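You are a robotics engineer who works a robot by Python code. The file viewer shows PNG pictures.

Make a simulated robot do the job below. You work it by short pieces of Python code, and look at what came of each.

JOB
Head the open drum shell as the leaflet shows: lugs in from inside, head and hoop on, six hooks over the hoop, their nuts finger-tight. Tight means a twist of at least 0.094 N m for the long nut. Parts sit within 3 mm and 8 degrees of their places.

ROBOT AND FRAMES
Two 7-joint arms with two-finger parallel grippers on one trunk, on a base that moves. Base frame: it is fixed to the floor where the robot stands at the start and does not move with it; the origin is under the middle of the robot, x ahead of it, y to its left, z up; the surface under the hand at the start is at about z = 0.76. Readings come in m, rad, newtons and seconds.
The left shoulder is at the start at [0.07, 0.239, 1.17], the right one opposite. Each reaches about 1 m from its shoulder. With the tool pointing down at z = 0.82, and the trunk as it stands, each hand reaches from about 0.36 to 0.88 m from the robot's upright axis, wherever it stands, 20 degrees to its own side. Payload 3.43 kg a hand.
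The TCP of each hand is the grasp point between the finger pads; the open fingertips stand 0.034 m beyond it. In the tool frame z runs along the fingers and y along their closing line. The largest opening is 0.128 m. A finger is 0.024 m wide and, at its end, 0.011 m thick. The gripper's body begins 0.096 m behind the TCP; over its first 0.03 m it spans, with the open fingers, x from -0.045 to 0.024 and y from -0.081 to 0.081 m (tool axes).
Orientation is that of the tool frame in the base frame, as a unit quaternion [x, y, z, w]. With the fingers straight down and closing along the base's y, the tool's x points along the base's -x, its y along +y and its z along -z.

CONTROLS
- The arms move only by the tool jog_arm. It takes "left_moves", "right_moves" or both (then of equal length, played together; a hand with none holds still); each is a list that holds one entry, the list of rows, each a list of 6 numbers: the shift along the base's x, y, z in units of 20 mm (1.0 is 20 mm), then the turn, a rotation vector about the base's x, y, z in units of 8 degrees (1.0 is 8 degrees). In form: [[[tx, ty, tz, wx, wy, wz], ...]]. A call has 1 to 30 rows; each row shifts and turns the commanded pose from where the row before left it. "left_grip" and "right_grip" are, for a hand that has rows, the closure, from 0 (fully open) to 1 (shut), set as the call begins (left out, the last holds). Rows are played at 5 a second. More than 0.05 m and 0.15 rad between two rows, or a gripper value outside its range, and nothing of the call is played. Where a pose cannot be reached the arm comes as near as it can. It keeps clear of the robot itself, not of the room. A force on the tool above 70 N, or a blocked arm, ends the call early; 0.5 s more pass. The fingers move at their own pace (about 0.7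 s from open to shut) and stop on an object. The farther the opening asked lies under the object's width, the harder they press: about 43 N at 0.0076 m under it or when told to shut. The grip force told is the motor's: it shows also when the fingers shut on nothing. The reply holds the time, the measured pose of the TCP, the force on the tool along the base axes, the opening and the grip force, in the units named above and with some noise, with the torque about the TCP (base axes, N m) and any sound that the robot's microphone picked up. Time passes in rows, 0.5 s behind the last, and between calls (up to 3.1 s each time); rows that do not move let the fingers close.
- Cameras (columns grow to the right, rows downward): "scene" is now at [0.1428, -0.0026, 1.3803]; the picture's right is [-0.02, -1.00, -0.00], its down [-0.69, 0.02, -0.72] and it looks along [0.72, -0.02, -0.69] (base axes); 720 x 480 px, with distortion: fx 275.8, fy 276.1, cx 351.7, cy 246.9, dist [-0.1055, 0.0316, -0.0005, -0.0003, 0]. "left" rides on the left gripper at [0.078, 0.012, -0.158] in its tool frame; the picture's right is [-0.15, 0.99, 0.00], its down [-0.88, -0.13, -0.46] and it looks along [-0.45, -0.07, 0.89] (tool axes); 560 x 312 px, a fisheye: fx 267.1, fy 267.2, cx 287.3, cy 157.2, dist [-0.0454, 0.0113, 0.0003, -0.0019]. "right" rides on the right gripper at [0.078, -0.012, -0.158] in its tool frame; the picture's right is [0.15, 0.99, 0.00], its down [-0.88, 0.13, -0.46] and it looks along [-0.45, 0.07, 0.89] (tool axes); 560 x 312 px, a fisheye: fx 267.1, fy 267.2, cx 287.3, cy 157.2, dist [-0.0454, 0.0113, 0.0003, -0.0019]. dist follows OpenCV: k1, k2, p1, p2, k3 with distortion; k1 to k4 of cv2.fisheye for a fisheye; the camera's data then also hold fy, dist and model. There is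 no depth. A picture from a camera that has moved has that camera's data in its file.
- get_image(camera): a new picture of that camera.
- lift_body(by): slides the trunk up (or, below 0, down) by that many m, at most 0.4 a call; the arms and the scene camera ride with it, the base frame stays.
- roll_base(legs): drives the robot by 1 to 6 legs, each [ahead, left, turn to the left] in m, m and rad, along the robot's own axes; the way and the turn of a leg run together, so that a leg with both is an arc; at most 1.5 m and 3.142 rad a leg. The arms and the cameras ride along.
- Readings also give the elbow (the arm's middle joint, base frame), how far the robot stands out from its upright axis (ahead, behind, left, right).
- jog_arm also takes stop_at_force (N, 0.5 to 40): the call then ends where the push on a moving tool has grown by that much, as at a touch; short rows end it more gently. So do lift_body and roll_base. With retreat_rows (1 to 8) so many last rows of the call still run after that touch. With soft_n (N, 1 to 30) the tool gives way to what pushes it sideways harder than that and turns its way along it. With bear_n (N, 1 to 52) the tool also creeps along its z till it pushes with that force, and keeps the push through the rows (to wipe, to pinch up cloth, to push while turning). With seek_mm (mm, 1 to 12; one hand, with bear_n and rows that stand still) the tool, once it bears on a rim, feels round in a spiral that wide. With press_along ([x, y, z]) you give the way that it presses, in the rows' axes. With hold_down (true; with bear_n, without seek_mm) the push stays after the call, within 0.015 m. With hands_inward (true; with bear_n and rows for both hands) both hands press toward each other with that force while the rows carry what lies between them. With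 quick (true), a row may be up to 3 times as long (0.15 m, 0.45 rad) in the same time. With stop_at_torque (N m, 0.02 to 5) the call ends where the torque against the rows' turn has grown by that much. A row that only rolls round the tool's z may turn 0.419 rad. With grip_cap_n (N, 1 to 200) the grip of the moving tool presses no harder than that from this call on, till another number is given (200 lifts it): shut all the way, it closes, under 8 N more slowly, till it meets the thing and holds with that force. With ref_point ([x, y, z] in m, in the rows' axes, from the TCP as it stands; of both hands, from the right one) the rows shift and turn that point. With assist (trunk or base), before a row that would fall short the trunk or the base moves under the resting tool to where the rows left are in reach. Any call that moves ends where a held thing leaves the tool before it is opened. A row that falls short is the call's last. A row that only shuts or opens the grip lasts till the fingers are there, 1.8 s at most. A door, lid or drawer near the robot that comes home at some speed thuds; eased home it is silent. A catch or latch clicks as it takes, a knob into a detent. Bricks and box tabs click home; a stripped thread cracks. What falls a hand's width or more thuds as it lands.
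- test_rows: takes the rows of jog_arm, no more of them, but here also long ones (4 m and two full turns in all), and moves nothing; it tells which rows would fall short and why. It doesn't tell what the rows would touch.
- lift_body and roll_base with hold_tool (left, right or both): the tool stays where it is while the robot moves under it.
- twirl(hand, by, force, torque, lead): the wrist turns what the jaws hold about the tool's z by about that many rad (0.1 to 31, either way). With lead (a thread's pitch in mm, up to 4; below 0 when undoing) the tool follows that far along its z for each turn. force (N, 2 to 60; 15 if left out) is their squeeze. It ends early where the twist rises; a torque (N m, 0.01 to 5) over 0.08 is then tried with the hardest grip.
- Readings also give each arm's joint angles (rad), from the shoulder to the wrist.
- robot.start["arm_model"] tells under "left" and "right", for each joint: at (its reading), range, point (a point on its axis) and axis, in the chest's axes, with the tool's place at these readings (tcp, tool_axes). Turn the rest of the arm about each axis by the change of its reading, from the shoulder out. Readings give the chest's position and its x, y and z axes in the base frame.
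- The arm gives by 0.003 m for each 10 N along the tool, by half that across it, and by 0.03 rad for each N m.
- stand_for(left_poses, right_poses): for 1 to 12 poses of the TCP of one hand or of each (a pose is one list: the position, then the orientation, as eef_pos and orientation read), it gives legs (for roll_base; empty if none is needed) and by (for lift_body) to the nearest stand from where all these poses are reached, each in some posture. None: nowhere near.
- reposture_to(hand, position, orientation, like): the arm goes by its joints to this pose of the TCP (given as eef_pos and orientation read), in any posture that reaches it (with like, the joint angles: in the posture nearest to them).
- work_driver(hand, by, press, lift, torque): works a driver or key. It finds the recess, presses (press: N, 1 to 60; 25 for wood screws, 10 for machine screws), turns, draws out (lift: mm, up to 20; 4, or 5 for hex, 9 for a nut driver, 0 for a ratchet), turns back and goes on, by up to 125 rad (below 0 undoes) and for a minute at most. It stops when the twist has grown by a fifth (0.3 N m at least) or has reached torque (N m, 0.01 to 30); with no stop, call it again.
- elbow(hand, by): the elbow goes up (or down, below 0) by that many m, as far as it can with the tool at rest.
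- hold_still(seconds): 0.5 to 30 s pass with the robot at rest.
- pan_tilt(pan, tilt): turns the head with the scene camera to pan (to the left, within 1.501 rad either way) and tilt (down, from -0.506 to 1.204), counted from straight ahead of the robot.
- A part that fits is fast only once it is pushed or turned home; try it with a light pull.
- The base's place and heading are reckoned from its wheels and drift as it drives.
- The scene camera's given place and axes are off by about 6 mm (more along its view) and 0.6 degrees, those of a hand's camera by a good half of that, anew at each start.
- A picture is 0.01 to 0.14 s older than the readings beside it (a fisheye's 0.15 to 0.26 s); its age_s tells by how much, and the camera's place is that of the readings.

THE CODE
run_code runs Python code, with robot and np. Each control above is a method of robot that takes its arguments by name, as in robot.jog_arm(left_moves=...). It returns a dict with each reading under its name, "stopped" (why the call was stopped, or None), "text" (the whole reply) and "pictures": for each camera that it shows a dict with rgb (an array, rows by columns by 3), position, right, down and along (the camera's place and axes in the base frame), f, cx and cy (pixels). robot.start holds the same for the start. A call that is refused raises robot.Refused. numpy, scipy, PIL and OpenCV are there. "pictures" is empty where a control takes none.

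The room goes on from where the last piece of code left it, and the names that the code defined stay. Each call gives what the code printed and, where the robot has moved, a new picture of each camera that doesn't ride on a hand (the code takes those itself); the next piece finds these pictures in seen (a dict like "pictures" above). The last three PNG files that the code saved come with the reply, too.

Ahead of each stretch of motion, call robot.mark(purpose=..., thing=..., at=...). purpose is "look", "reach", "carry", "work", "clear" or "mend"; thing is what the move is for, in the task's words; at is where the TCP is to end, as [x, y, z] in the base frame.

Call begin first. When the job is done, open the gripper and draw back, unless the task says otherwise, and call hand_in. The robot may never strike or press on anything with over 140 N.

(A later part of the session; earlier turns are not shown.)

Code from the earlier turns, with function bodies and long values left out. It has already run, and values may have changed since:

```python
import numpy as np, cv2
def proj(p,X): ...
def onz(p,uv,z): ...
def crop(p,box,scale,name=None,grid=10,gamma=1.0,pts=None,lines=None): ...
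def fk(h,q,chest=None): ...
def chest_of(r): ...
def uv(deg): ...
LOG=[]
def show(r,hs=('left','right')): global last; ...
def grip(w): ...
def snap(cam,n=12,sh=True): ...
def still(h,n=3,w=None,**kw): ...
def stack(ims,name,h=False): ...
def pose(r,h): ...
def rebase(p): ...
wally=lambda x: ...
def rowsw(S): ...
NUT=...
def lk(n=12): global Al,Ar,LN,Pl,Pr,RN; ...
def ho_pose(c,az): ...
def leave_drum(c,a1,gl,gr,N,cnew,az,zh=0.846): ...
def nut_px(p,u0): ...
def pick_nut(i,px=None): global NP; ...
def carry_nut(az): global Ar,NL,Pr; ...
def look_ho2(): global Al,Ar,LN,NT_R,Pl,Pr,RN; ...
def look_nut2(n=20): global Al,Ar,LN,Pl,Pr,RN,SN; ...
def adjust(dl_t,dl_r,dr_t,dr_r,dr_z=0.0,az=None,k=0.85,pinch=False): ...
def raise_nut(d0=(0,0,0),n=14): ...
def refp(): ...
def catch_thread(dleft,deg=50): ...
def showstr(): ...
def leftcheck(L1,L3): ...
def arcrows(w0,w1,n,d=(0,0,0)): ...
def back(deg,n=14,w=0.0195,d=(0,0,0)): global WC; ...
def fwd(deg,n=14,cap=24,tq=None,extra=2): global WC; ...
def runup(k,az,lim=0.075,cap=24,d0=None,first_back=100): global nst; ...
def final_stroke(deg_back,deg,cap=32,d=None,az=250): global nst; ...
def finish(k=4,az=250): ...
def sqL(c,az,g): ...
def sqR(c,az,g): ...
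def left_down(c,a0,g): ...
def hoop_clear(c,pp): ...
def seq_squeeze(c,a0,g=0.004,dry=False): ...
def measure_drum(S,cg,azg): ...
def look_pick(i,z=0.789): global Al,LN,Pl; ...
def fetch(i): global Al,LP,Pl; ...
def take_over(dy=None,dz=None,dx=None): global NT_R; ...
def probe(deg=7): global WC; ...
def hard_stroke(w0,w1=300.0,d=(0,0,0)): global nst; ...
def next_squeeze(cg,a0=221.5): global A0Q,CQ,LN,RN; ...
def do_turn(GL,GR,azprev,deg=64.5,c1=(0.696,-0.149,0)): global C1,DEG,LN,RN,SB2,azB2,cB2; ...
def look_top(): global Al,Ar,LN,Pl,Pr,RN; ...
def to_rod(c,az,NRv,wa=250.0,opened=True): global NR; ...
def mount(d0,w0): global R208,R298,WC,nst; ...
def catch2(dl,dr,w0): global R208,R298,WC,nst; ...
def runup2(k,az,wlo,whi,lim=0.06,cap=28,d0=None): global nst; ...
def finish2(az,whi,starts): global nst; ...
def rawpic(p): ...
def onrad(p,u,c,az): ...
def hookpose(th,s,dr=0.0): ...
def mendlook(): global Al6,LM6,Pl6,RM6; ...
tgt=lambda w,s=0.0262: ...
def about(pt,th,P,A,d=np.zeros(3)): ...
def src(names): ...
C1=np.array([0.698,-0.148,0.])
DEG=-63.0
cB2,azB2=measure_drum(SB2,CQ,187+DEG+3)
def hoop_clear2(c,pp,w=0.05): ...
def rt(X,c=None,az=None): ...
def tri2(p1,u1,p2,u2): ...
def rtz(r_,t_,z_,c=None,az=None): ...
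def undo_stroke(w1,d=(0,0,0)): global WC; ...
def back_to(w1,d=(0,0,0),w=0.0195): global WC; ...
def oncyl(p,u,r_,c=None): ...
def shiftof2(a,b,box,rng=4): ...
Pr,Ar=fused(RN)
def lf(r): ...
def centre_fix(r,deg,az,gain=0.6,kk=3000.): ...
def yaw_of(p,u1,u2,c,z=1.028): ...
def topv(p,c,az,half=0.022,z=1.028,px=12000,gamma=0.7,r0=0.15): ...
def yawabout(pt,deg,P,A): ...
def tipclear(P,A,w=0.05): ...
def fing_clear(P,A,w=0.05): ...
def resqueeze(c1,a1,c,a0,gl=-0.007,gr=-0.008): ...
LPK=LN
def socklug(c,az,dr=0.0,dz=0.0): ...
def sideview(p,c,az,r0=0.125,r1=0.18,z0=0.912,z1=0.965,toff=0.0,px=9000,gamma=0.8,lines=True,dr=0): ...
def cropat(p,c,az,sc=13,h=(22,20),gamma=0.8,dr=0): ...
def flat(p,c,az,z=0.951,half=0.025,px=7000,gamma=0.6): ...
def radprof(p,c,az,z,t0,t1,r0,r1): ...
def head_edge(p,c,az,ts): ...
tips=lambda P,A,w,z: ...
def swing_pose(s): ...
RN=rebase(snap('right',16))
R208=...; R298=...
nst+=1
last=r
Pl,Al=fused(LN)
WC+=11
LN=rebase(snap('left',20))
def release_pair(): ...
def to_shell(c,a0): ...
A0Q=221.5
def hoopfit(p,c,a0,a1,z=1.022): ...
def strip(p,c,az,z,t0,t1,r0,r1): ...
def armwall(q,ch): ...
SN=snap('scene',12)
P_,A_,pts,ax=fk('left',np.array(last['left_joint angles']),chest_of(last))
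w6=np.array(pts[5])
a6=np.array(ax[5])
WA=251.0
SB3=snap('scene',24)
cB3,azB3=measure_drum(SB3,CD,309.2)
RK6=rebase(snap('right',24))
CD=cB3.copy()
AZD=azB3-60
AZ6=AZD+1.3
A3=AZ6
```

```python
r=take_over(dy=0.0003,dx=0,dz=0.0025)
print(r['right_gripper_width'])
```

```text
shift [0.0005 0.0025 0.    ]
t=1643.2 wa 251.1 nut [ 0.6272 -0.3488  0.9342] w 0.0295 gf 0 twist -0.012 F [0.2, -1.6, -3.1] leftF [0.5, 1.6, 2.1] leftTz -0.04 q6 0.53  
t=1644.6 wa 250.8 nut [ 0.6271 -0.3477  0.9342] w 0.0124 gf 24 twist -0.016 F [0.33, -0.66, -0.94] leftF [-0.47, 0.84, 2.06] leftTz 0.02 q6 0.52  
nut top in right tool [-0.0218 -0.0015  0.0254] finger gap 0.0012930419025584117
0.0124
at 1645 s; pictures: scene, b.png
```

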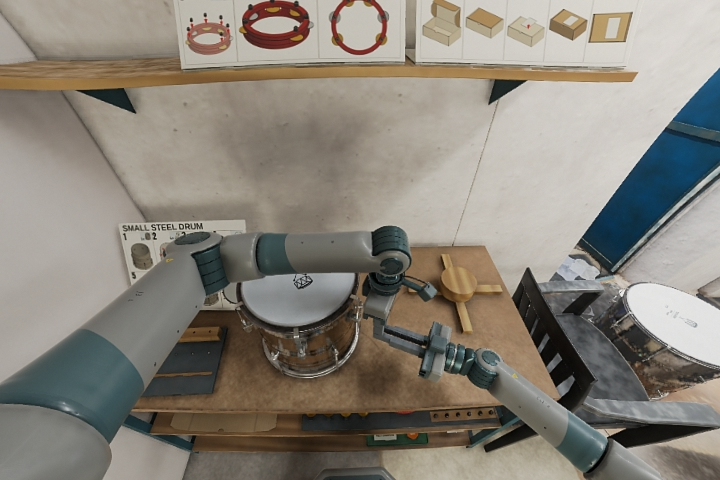

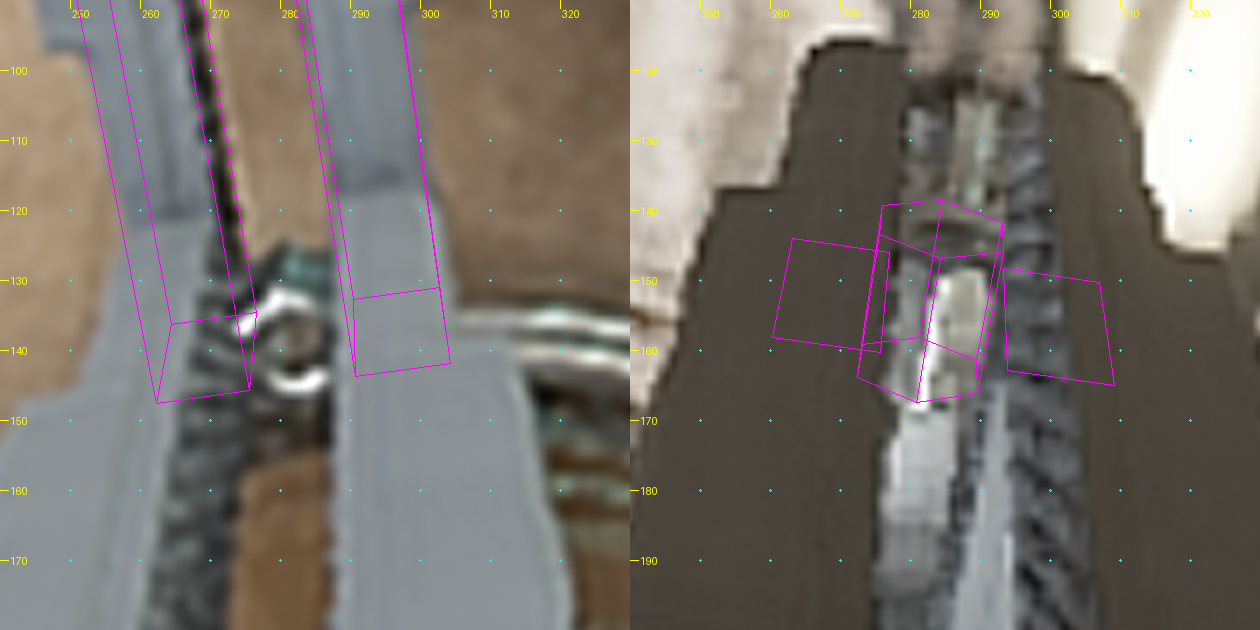

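```python
robot.mark(purpose='clear',thing='long nut',at=[float(v) for v in Pl])
r=still('left',2,w=0.03); NR=np.array([-0.023,0,0.0255]); look_top(); print(last['right_gripper_width'])
```

```text
t=1645.4 stop=None
 left P=[ 0.627  -0.3489  0.9593] z=[ 0.  0. -1.] x=[-0.325 -0.946 -0.   ] F=[0.7, 0.0, 0.7] T=[0.0, 0.0, 0.01] w=0.0303 gf=0.0 q=[1.227, 0.133, -1.536, 1.772, 1.23, -1.625, 2.763] elb=[0.5779, -0.014, 1.1858]
0.0124
at 1645 s; pictures: scene, b.png
```

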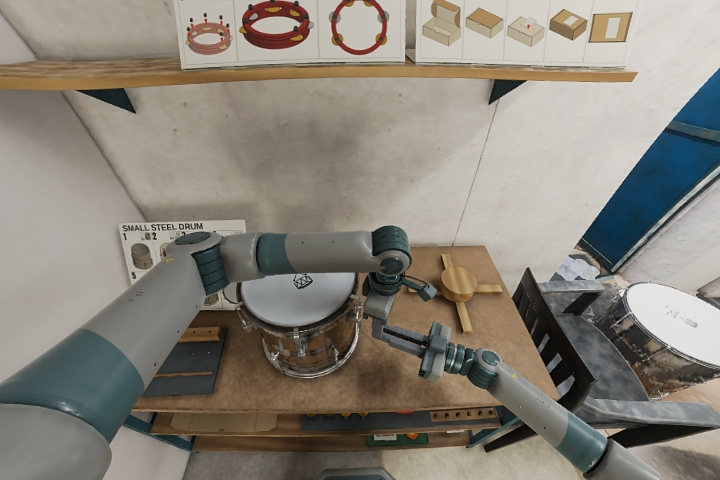

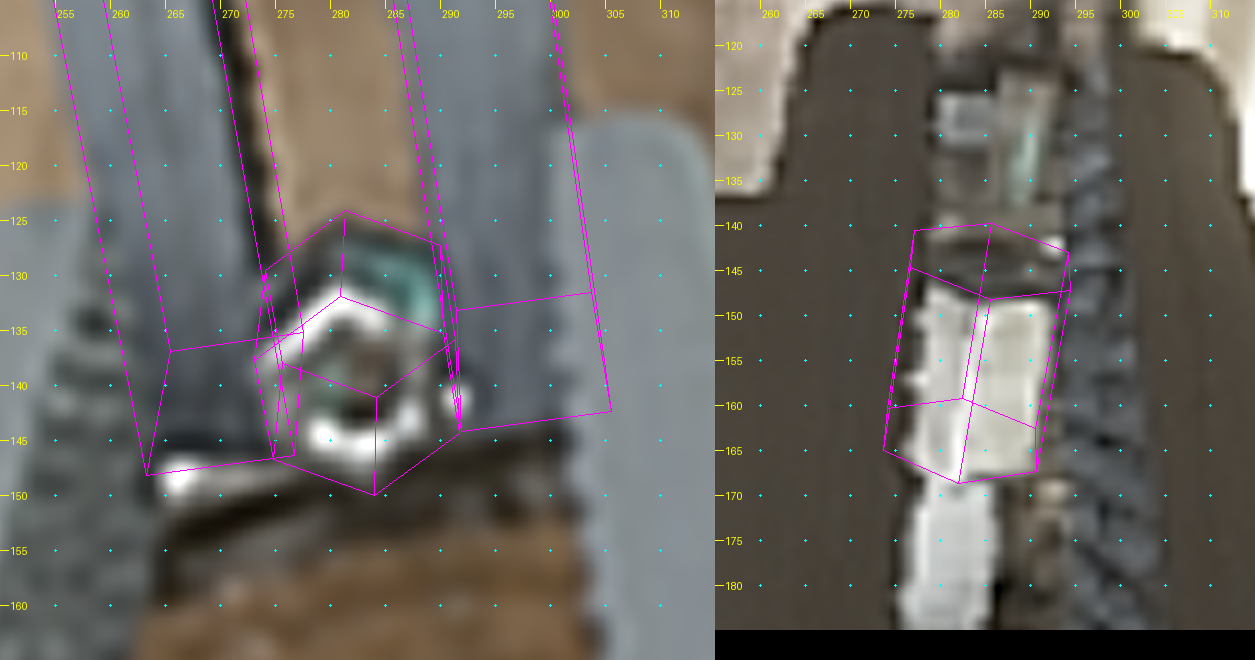

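```python
r=to_rod(CD,AZD,[-0.023,0,0.0251],wa=WA); look_nut2()
topv(LN,CD,AZ6,px=13000,z=1.031).save('a.png')
```

```text
aim [ 0.6437 -0.2932  0.9165] [ 0.6401 -0.3008  1.0385]
t=1647.5 stop=None
 left P=[ 0.6414 -0.3017  1.0381] z=[ 0.001 -0.002 -1.   ] x=[-0.329 -0.944  0.001] F=[0.0, -0.7, 0.7] T=[0.02, -0.01, -0.02] w=0.0303 gf=0.1 q=[1.321, 0.236, -1.436, 1.864, 1.354, -1.709, 2.735] elb=[0.5797, 0.027, 1.2337]
 right P=[ 0.6351 -0.3173  0.8938] z=[ 0.327  0.945 -0.003] x=[ 0.003 -0.005 -1.   ] F=[-0.5, 0.0, -0.8] T=[0.0, 0.0, 0.02] w=0.0124 gf=24.5 q=[0.103, 0.565, -0.695, 1.738, -0.843, 0.473, 1.306] elb=[0.3076, -0.7593, 0.968]
nut top [ 0.6436 -0.2931  0.9173] r 0.1561 az 250.57 left [ 0.6412 -0.3013  1.038 ]
at 1648 s; pictures: scene, b.png, a.png
```

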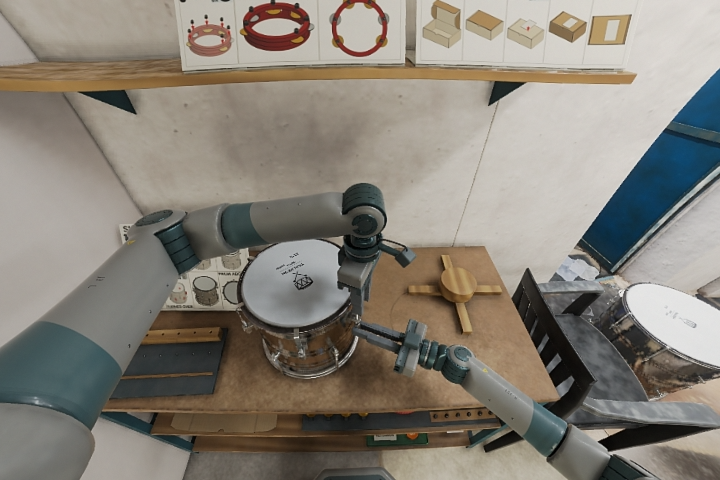

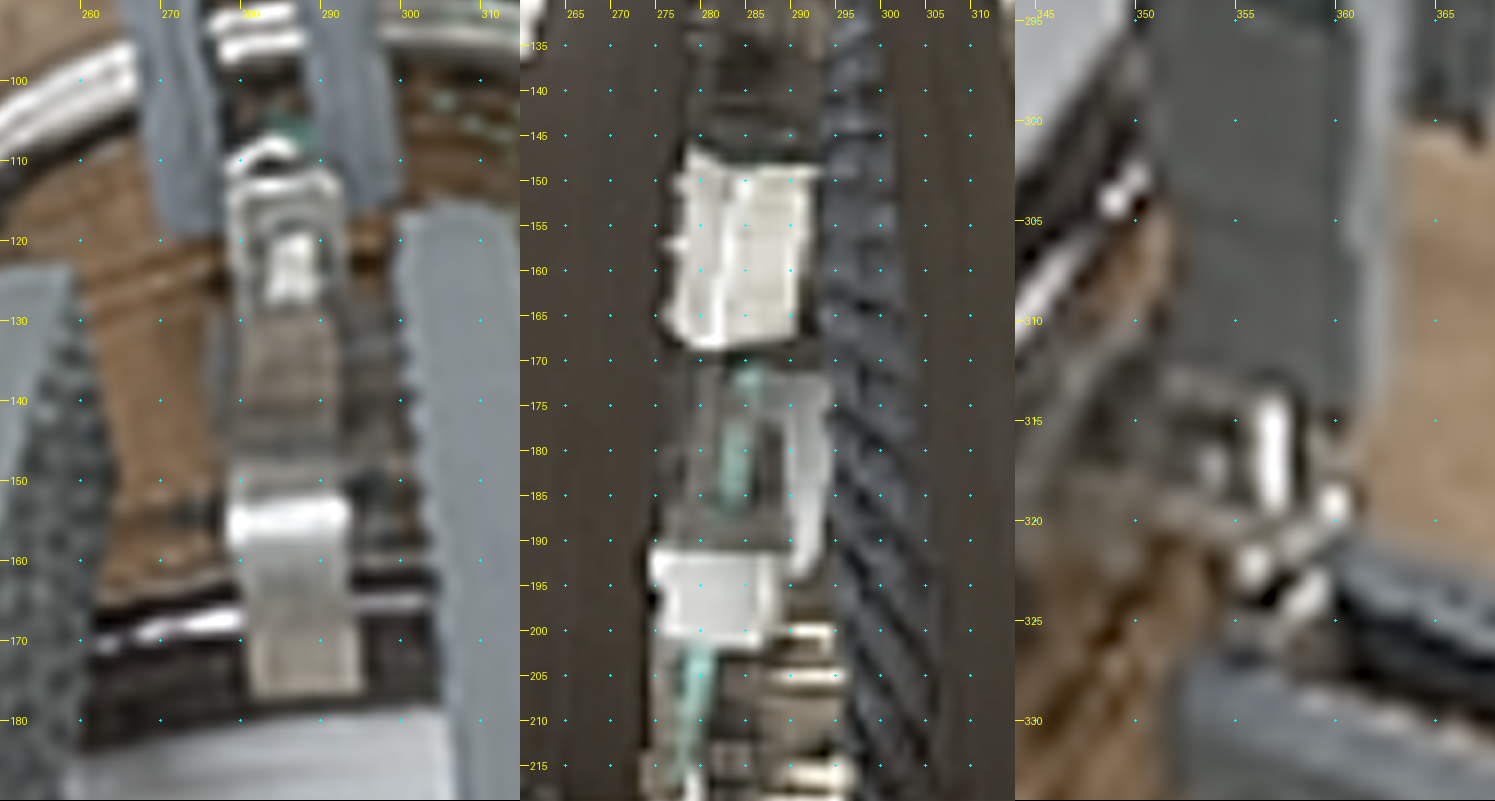

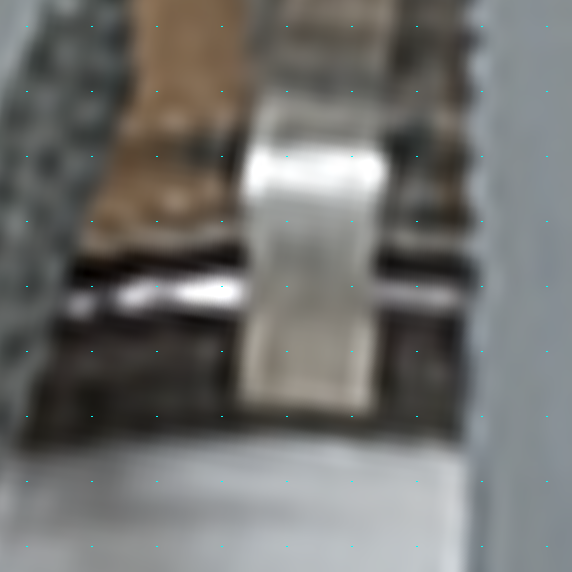

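```python
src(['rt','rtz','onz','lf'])
print('lug edge',rt(onz(LN,(285.3,111.0),0.944)),'lug L',rt(onz(LN,(278.5,118),0.944)),'lug R',rt(onz(LN,(292.7,117),0.944)))
print('nut corner',rt(onz(LN,(283.6,106.6),0.9173)))
print('claw back',rt(onz(LN,(285.8,155),1.031)),'claw tip',rt(onz(LN,(288,177),1.031)))
print('left TCP',rt(Pl),'nut',rt(Pr+Ar@NR))
nt=Pr+Ar@NR
for z in (0.925,0.93,0.935): print(z,proj(RN,np.r_[nt[:2],z]))
stack([crop(LN,(265,90,305,135),16,grid=5,gamma=0.7),crop(RN,(265,160,305,205),16,grid=5,gamma=0.55)],'b.png',h=True)
```

```text
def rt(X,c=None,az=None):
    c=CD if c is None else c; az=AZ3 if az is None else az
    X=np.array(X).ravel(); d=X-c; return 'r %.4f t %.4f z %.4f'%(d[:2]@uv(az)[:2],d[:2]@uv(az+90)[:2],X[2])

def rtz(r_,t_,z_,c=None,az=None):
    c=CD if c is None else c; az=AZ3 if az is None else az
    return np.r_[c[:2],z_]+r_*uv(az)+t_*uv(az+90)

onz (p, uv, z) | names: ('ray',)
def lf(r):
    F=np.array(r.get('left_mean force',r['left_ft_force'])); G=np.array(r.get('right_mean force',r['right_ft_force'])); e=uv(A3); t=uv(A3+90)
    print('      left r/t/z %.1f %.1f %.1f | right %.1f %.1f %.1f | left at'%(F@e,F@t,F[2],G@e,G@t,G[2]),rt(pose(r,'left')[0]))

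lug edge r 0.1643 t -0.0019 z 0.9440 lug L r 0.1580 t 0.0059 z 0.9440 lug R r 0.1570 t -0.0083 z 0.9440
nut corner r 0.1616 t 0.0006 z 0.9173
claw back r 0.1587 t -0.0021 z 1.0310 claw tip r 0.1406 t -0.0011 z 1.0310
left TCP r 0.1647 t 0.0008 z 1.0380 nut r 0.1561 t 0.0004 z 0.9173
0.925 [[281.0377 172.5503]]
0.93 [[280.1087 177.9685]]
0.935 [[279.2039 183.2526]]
at 1648 s; pictures: b.png
```

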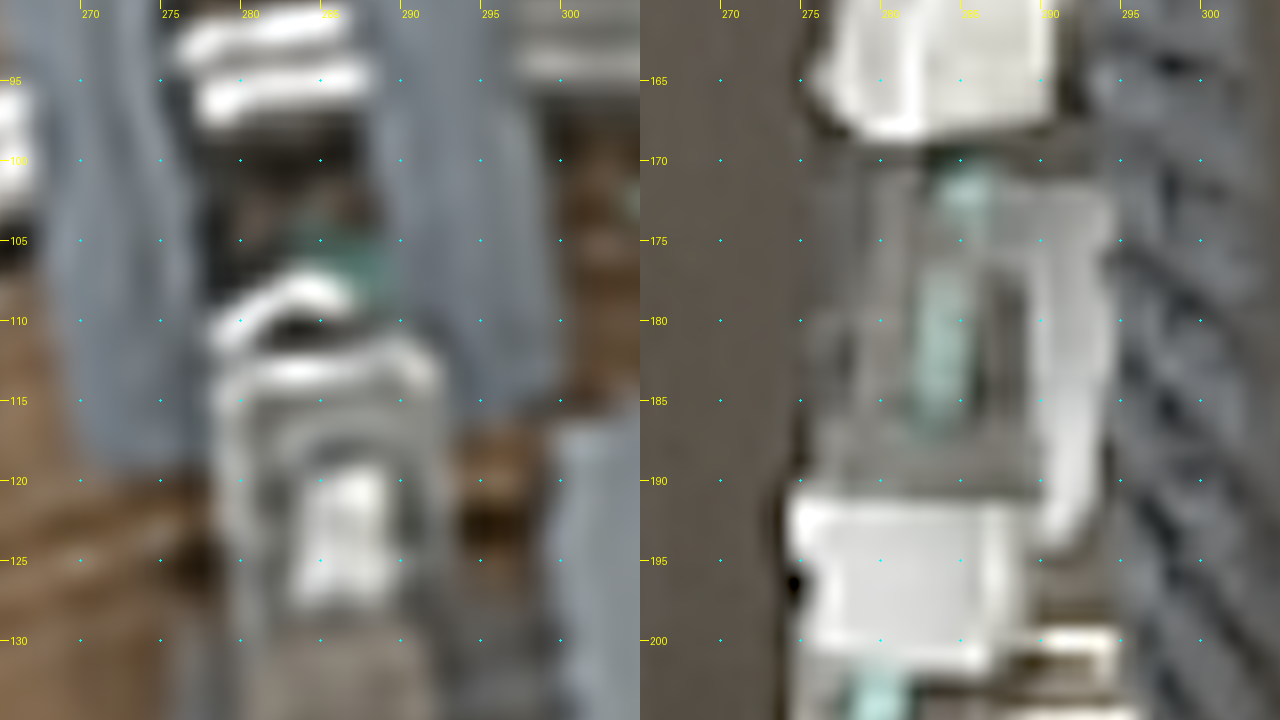

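```python
robot.mark(purpose='reach',thing='hook',at=[float(v) for v in rtz(0.1655,-0.0016,1.038)])
r=adjust(-0.0024,0.0008,-0.0019,0.0007)
r=still('left',2,w=0.0,grip_cap_n=24); lf(r)
look_nut2(16)
nt=Pr+Ar@NR; print('nut',rt(nt),'left',rt(Pl))
stack([crop(LN,(265,90,305,135),16,grid=5,gamma=0.7),crop(RN,(265,160,305,205),16,grid=5,gamma=0.55)],'a.png',h=True)
```

```text
t=1650.0 stop=None
 left P=[ 0.6387 -0.3007  1.0376] z=[ 0.004  0.001 -1.   ] x=[-0.327 -0.945 -0.002] F=[-0.3, 0.4, -1.0] T=[-0.02, 0.01, 0.01] w=0.0090 gf=28.5 q=[1.321, 0.234, -1.438, 1.873, 1.349, -1.712, 2.745] elb=[0.5796, 0.0313, 1.2368]
      left r/t/z -0.0 0.0 -0.0 | right -0.1 -0.3 -0.2 | left at r 0.1649 t -0.0017 z 1.0376
nut top [ 0.6424 -0.2923  0.9162] r 0.1558 az 250.07 left [ 0.6385 -0.3006  1.0374]
nut r 0.1558 t -0.0010 z 0.9162 left r 0.1648 t -0.0019 z 1.0374
at 1650 s; pictures: scene, b.png, a.png
```

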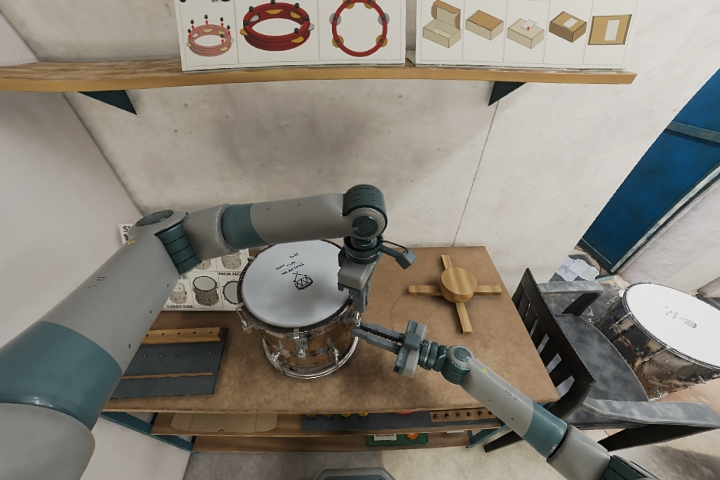

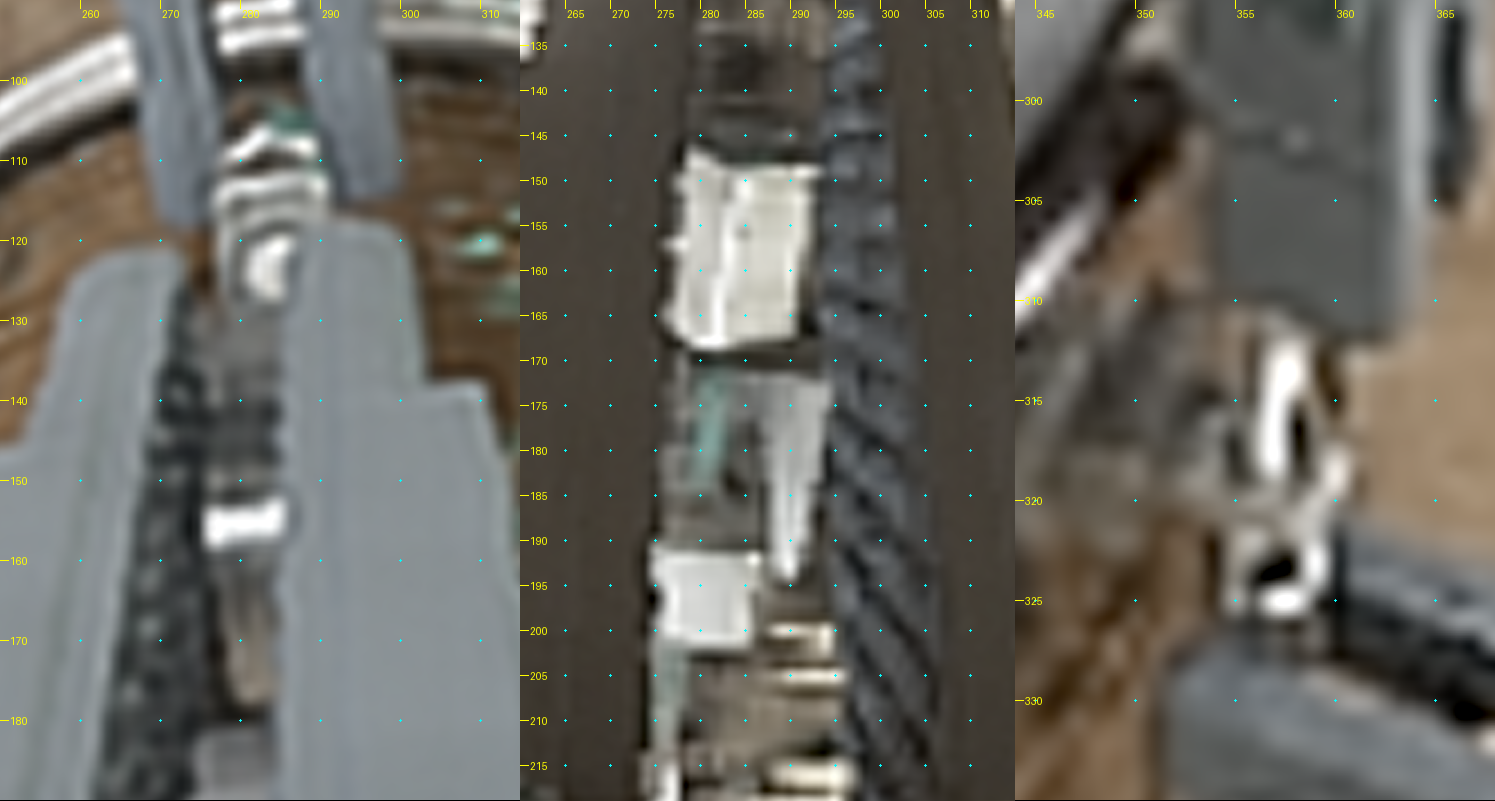

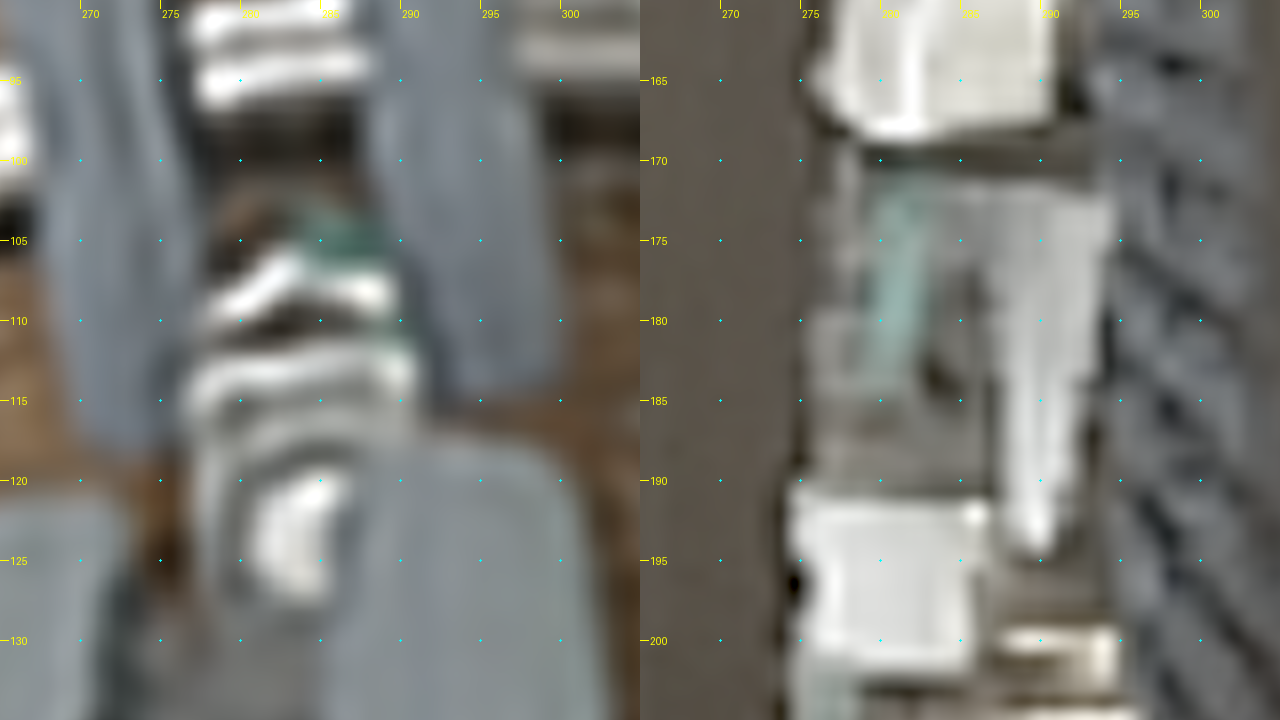

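```python
le=onz(LN,(283.6,111.2),0.944); nc=onz(LN,(283.0,105.5),0.9162)
print('lug edge',rt(le),'nut corner',rt(nc))
dr=float((np.ravel(le)-np.ravel(nc))[:2]@uv(A3)[:2])-0.002; print('dr',dr)
dr=float(np.clip(dr,-0.001,0.001))
r=mount(uv(A3)*dr*0.8+uv(A3+90)*0.0002,WA)
```

```text
lug edge r 0.1645 t -0.0027 z 0.9440 nut corner r 0.1626 t -0.0013 z 0.9162
dr -7.32735765335878e-05
t=1653.9 wa 250.8 nut [ 0.6424 -0.2926  0.9361] w 0.0124 gf 24 twist -0.024 F [-0.4, 0.6, 0.1] leftF [-0.8, -0.3, 1.2] leftTz 0.02 q6 0.42 stopped in row 17 (right hand): the force on the tool changed by as much as was asked; the commanded pose now lies on the row's line, as far along as the tool got {'stopped in row 17 (right hand)': "the force on the tool changed by as much as was asked; the commanded pose now lies on the row's line, as far along as the tool got"}
nut top [ 0.6427 -0.2923  0.936 ] r 0.1556 az 250.19 left [ 0.639  -0.3008  1.042 ]
t=1656.5 wa 300.7 nut [ 0.6408 -0.2934  0.9347] w 0.0124 gf 24 twist -0.007 F [0.04, -1.38, -0.15] leftF [0.18, 1.25, -0.55] leftTz -0.03 q6 1.50  
t=1657.6 wa 300.7 nut [ 0.6416 -0.2923  0.9334] w 0.0124 gf 24 twist 0.008 F [-1.2, -2.02, 2.92] leftF [0.73, 1.93, -3.25] leftTz 0.02 q6 1.50  
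pull 2.92 before -0.15 TCP z commanded about 0.9108078712286196
at 1658 s; pictures: scene, a.png, b.png
```

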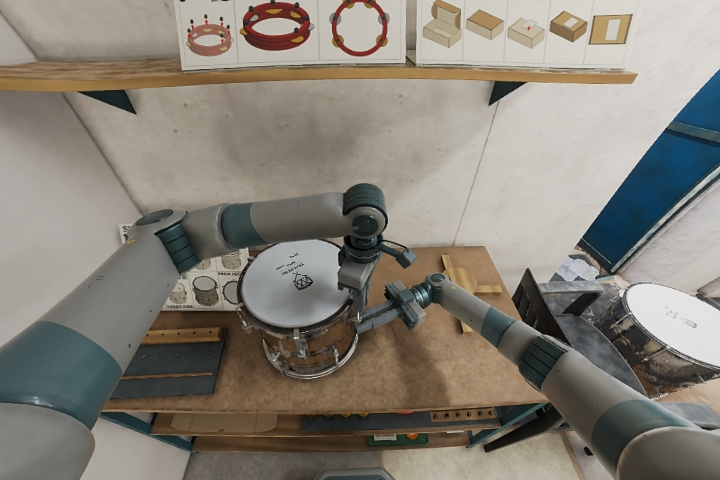

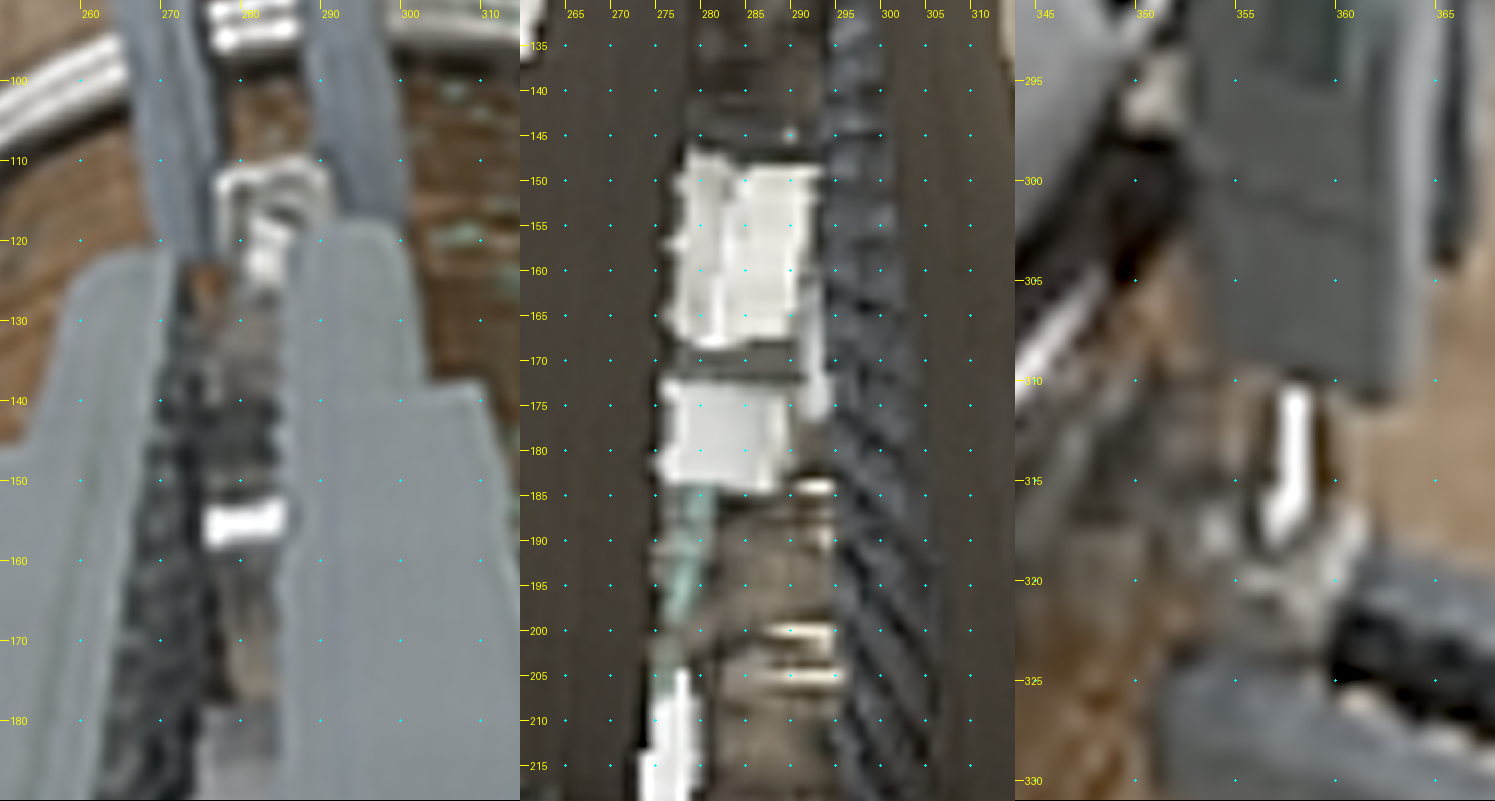

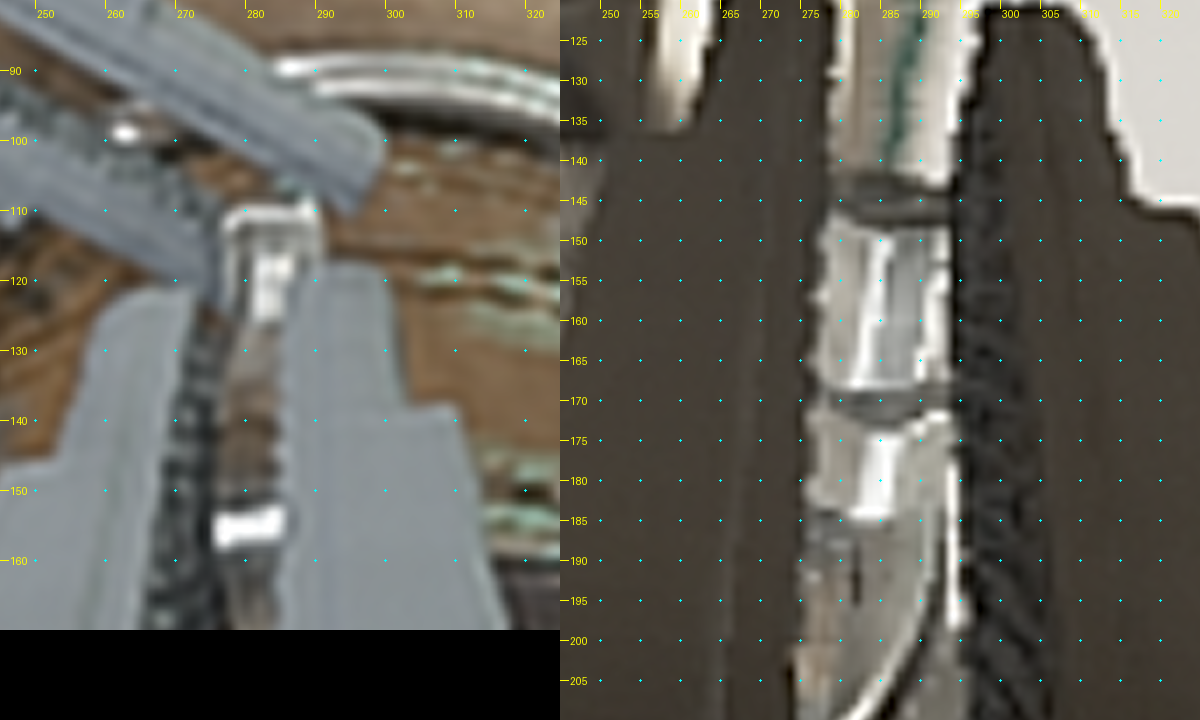

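```python
for r_ in LOG[-6:]:
    print(r_['clock'],'L',rt(pose(r_,'left')[0]),'R',pose(r_,'right')[0],'chest',[r_[k] for k in r_ if 'chest' in k][0], r_['left_gripper_width'],r_.get('left_mean force'),r_.get('right_mean force'))
print(rt(Pl),rt(Pr+Ar@NR))
stack([crop(LN,(245,100,325,200),7,grid=10,gamma=0.7),crop(RN,(220,150,340,290),5,grid=10,gamma=0.6)],'b.png',h=True)
```

```text
1647.5 L r 0.1649 t 0.0012 z 1.0381 R [ 0.6351 -0.3173  0.8938] chest [0.1361, -0.3248, 1.3353] 0.0303 [0.1, 0.06, 0.34] [-0.25, 0.14, -0.25]
1648.5 L r 0.1647 t -0.0020 z 1.0381 R [ 0.6339 -0.3166  0.8929] chest [0.1361, -0.3248, 1.3353] 0.0303 None None
1650.0 L r 0.1649 t -0.0017 z 1.0376 R [ 0.6338 -0.3164  0.8931] chest [0.1361, -0.3247, 1.3353] 0.009 [0.03, 0.04, -0.04] [-0.22, 0.23, -0.19]
1653.9 L r 0.1650 t -0.0014 z 1.0423 R [ 0.6342 -0.3164  0.9132] chest [0.1362, -0.3248, 1.3353] 0.0093 None None
1656.5 L r 0.1663 t -0.0012 z 1.0416 R [ 0.6538 -0.3149  0.9117] chest [0.1379, -0.3245, 1.3339] 0.0093 [0.18, 1.25, -0.55] [0.04, -1.38, -0.15]
1657.6 L r 0.1656 t -0.0009 z 1.0393 R [ 0.6546 -0.3138  0.9104] chest [0.1379, -0.3245, 1.3339] 0.0093 [0.73, 1.93, -3.25] [-1.2, -2.02, 2.92]
r 0.1652 t -0.0011 z 1.0393 r 0.1561 t -0.0017 z 0.9333
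at 1658 s; pictures: b.png
```

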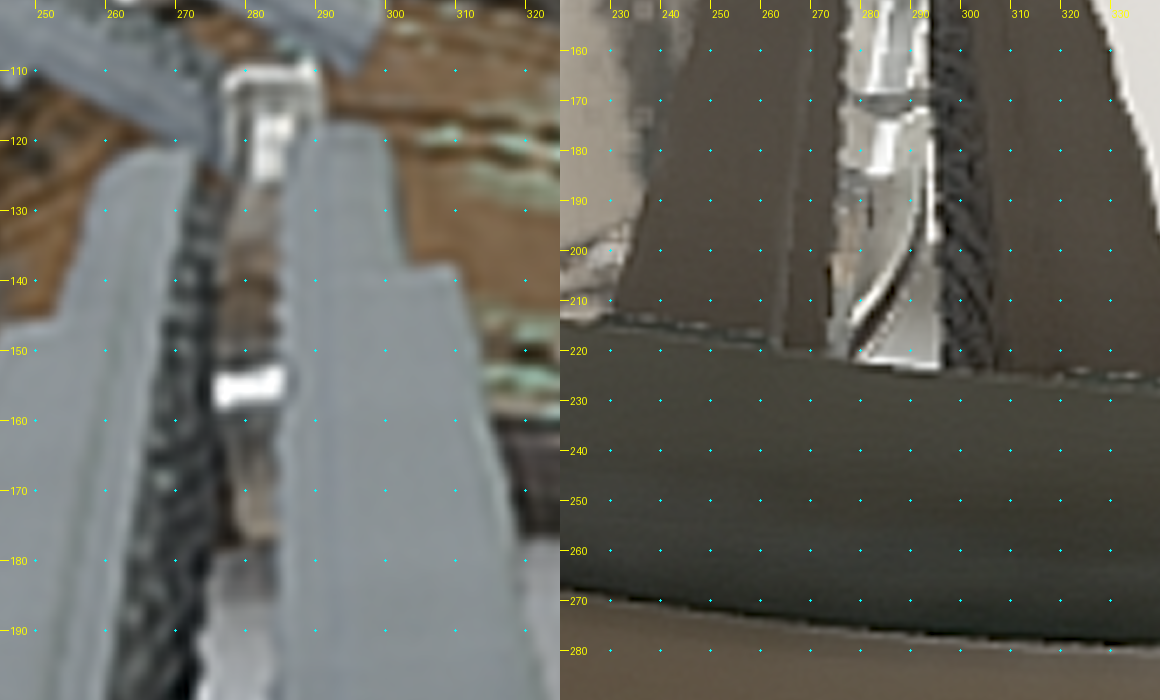

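```python
NR=np.array([-0.0222,0,0.0254])
Pl0,Al0=pose(last,'left'); Pr0,Ar0=pose(last,'right')
robot.mark(purpose='work',thing='long nut',at=[float(v) for v in np.r_[Pr0[:2],0.914]])
d=uv(289)*0.0016+np.array([0,0,0.914-0.9108])
n=15; b=[[0.]*6]+arcrows(WC,199,n,d)
dl=-0.0012*uv(A3)-0.0004*uv(A3+90)+np.array([0,0,-0.0042])
a=[[0.]*6]*2+rowsw([dl/4]*4); a=a+[[0.]*6]*(len(b)-len(a))
r=robot.jog_arm(left_moves=[a],right_moves=[b],right_grip=grip(0.0195)); show(r); WC=199.; lf(r)
R208.append(rebase(snap('right',8))); lk(); print(rt(Pl),rt(Pr+Ar@NR))
```

```text
t=1662.3 stop=None
 left P=[ 0.639  -0.2979  1.0392] z=[ 0.011 -0.005 -1.   ] x=[-0.325 -0.946  0.001] F=[1.0, 1.8, 4.6] T=[-0.12, -0.13, 0.0] w=0.0093 gf=28.1 q=[1.319, 0.237, -1.436, 1.871, 1.347, -1.709, 2.74] elb=[0.5814, 0.0325, 1.2351]
 right P=[ 0.6188 -0.3024  0.9118] z=[ 0.945  0.328 -0.005] x=[-0.003 -0.008 -1.   ] F=[-1.5, 2.8, -1.0] T=[-0.01, -0.01, 0.07] w=0.0195 gf=1.3 q=[-0.358, -0.014, -0.443, 1.96, -1.351, -0.185, 1.178] elb=[0.0989, -0.5472, 0.927]
      left r/t/z -2.0 0.3 4.6 | right -2.1 -2.4 -1.0 | left at r 0.1622 t -0.0023 z 1.0392
r 0.1622 t -0.0023 z 1.0390 r 0.1570 t 0.0004 z 0.9340
at 1662 s; pictures: scene, b.png
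```

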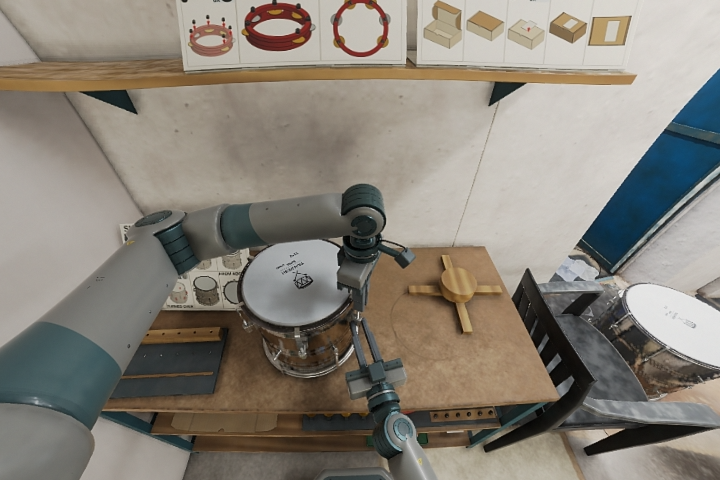

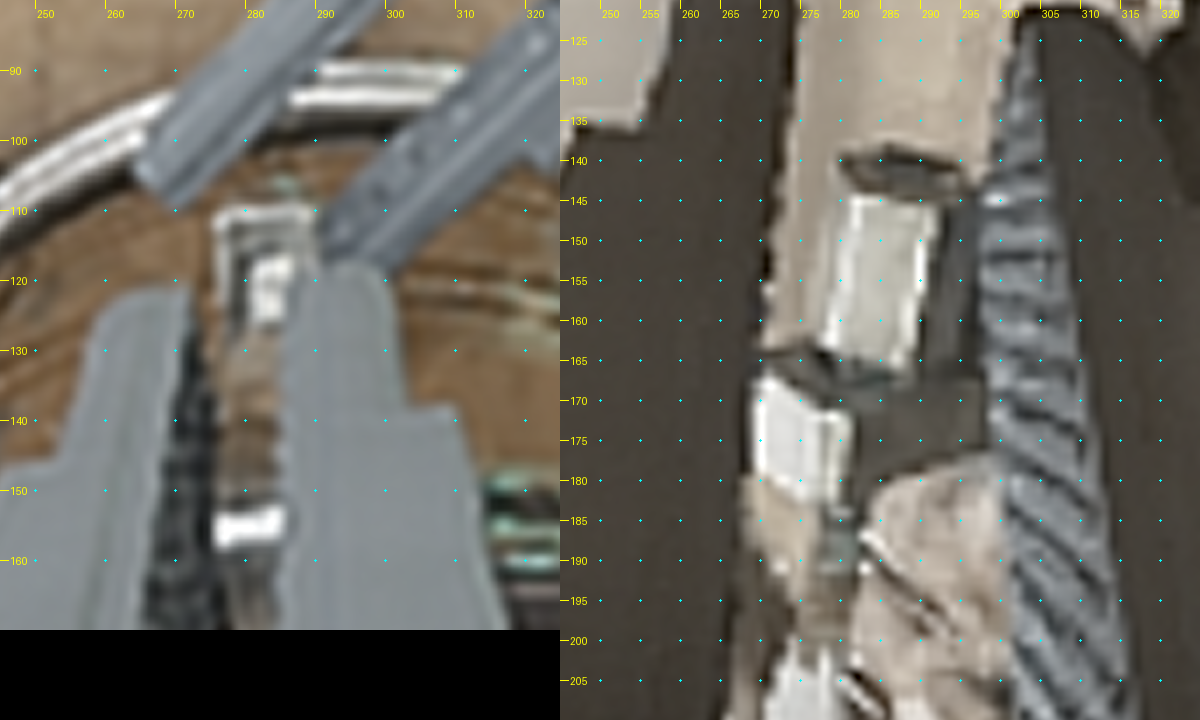

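```python
dr_=-uv(289)*0.0026+np.array([0,0,0.001]); dl=np.array([0,0,0.0005])+0.0008*uv(A3)
r=robot.jog_arm(left_moves=[rowsw([dl/2]*2)+[[0.]*6]],right_moves=[rowsw([dr_/2]*2)+[[0.]*6]]); show(r); lf(r)
R208.append(rebase(snap('right',8)))
r=fwd(104,n=15,cap=28,tq=0.25); nst+=1; R298.append(rebase(snap('right',8))); lf(r); lk(); print(rt(Pl),rt(Pr+Ar@NR))
```

```text
t=1663.2 stop=None
 left P=[ 0.639  -0.2979  1.0391] z=[ 0.007  0.    -1.   ] x=[-0.325 -0.946 -0.003] F=[2.4, 2.2, 4.6] T=[0.12, -0.03, -0.02] w=0.0093 gf=28.0 q=[1.319, 0.236, -1.436, 1.869, 1.349, -1.712, 2.74] elb=[0.5777, 0.0321, 1.234]
 right P=[ 0.6175 -0.3007  0.914 ] z=[ 0.947  0.322 -0.005] x=[-0.003 -0.008 -1.   ] F=[-0.2, -0.9, -0.2] T=[-0.01, 0.01, -0.03] w=0.0193 gf=0.1 q=[-0.36, -0.016, -0.447, 1.962, -1.349, -0.19, 1.171] elb=[0.1036, -0.5473, 0.9259]
      left r/t/z -2.9 1.5 4.6 | right 0.9 0.1 -0.2 | left at r 0.1622 t -0.0023 z 1.0391
t=1667.2 wa 302.9 nut [ 0.6425 -0.2932  0.936 ] w 0.0123 gf 25 twist -0.021 F [1.84, -2.14, 0.39] leftF [0.54, 4.35, 4.22] leftTz 0.01 q6 1.53  
      left r/t/z -4.3 -0.9 4.2 | right 1.4 2.5 0.4 | left at r 0.1625 t -0.0025 z 1.0389
r 0.1627 t -0.0024 z 1.0385 r 0.1566 t -0.0009 z 0.9357
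at 1667 s; pictures: scene, b.png
```

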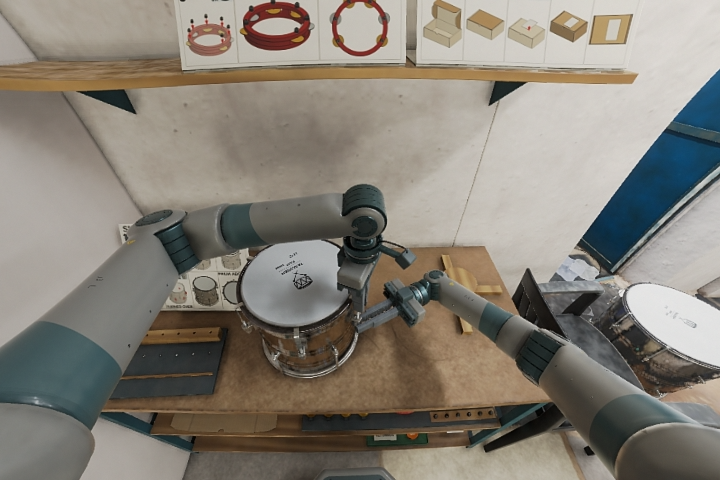

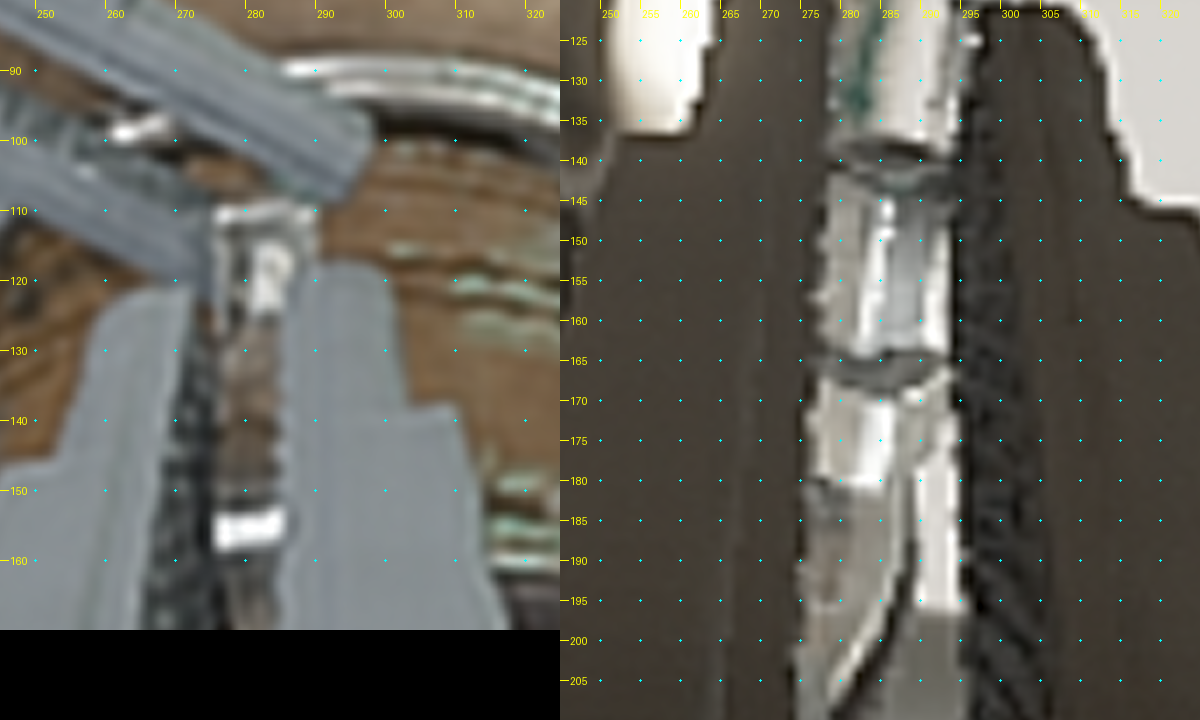

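```python
LN=rebase(snap('left',24)); 
print('lug edge',rt(onz(LN,(283,109.0),0.944)),'claw tip',rt(onz(LN,(281,177),1.032)))
topv(LN,CD,AZ6,half=0.06,px=8000,z=1.030).save('a.png')
crop(LN,(200,80,370,210),6,name='b.png',grid=10,gamma=0.7)
```

```text
lug edge r 0.1641 t -0.0027 z 0.9440 claw tip r 0.1400 t 0.0010 z 1.0320
at 1667 s; pictures: a.png, b.png
```

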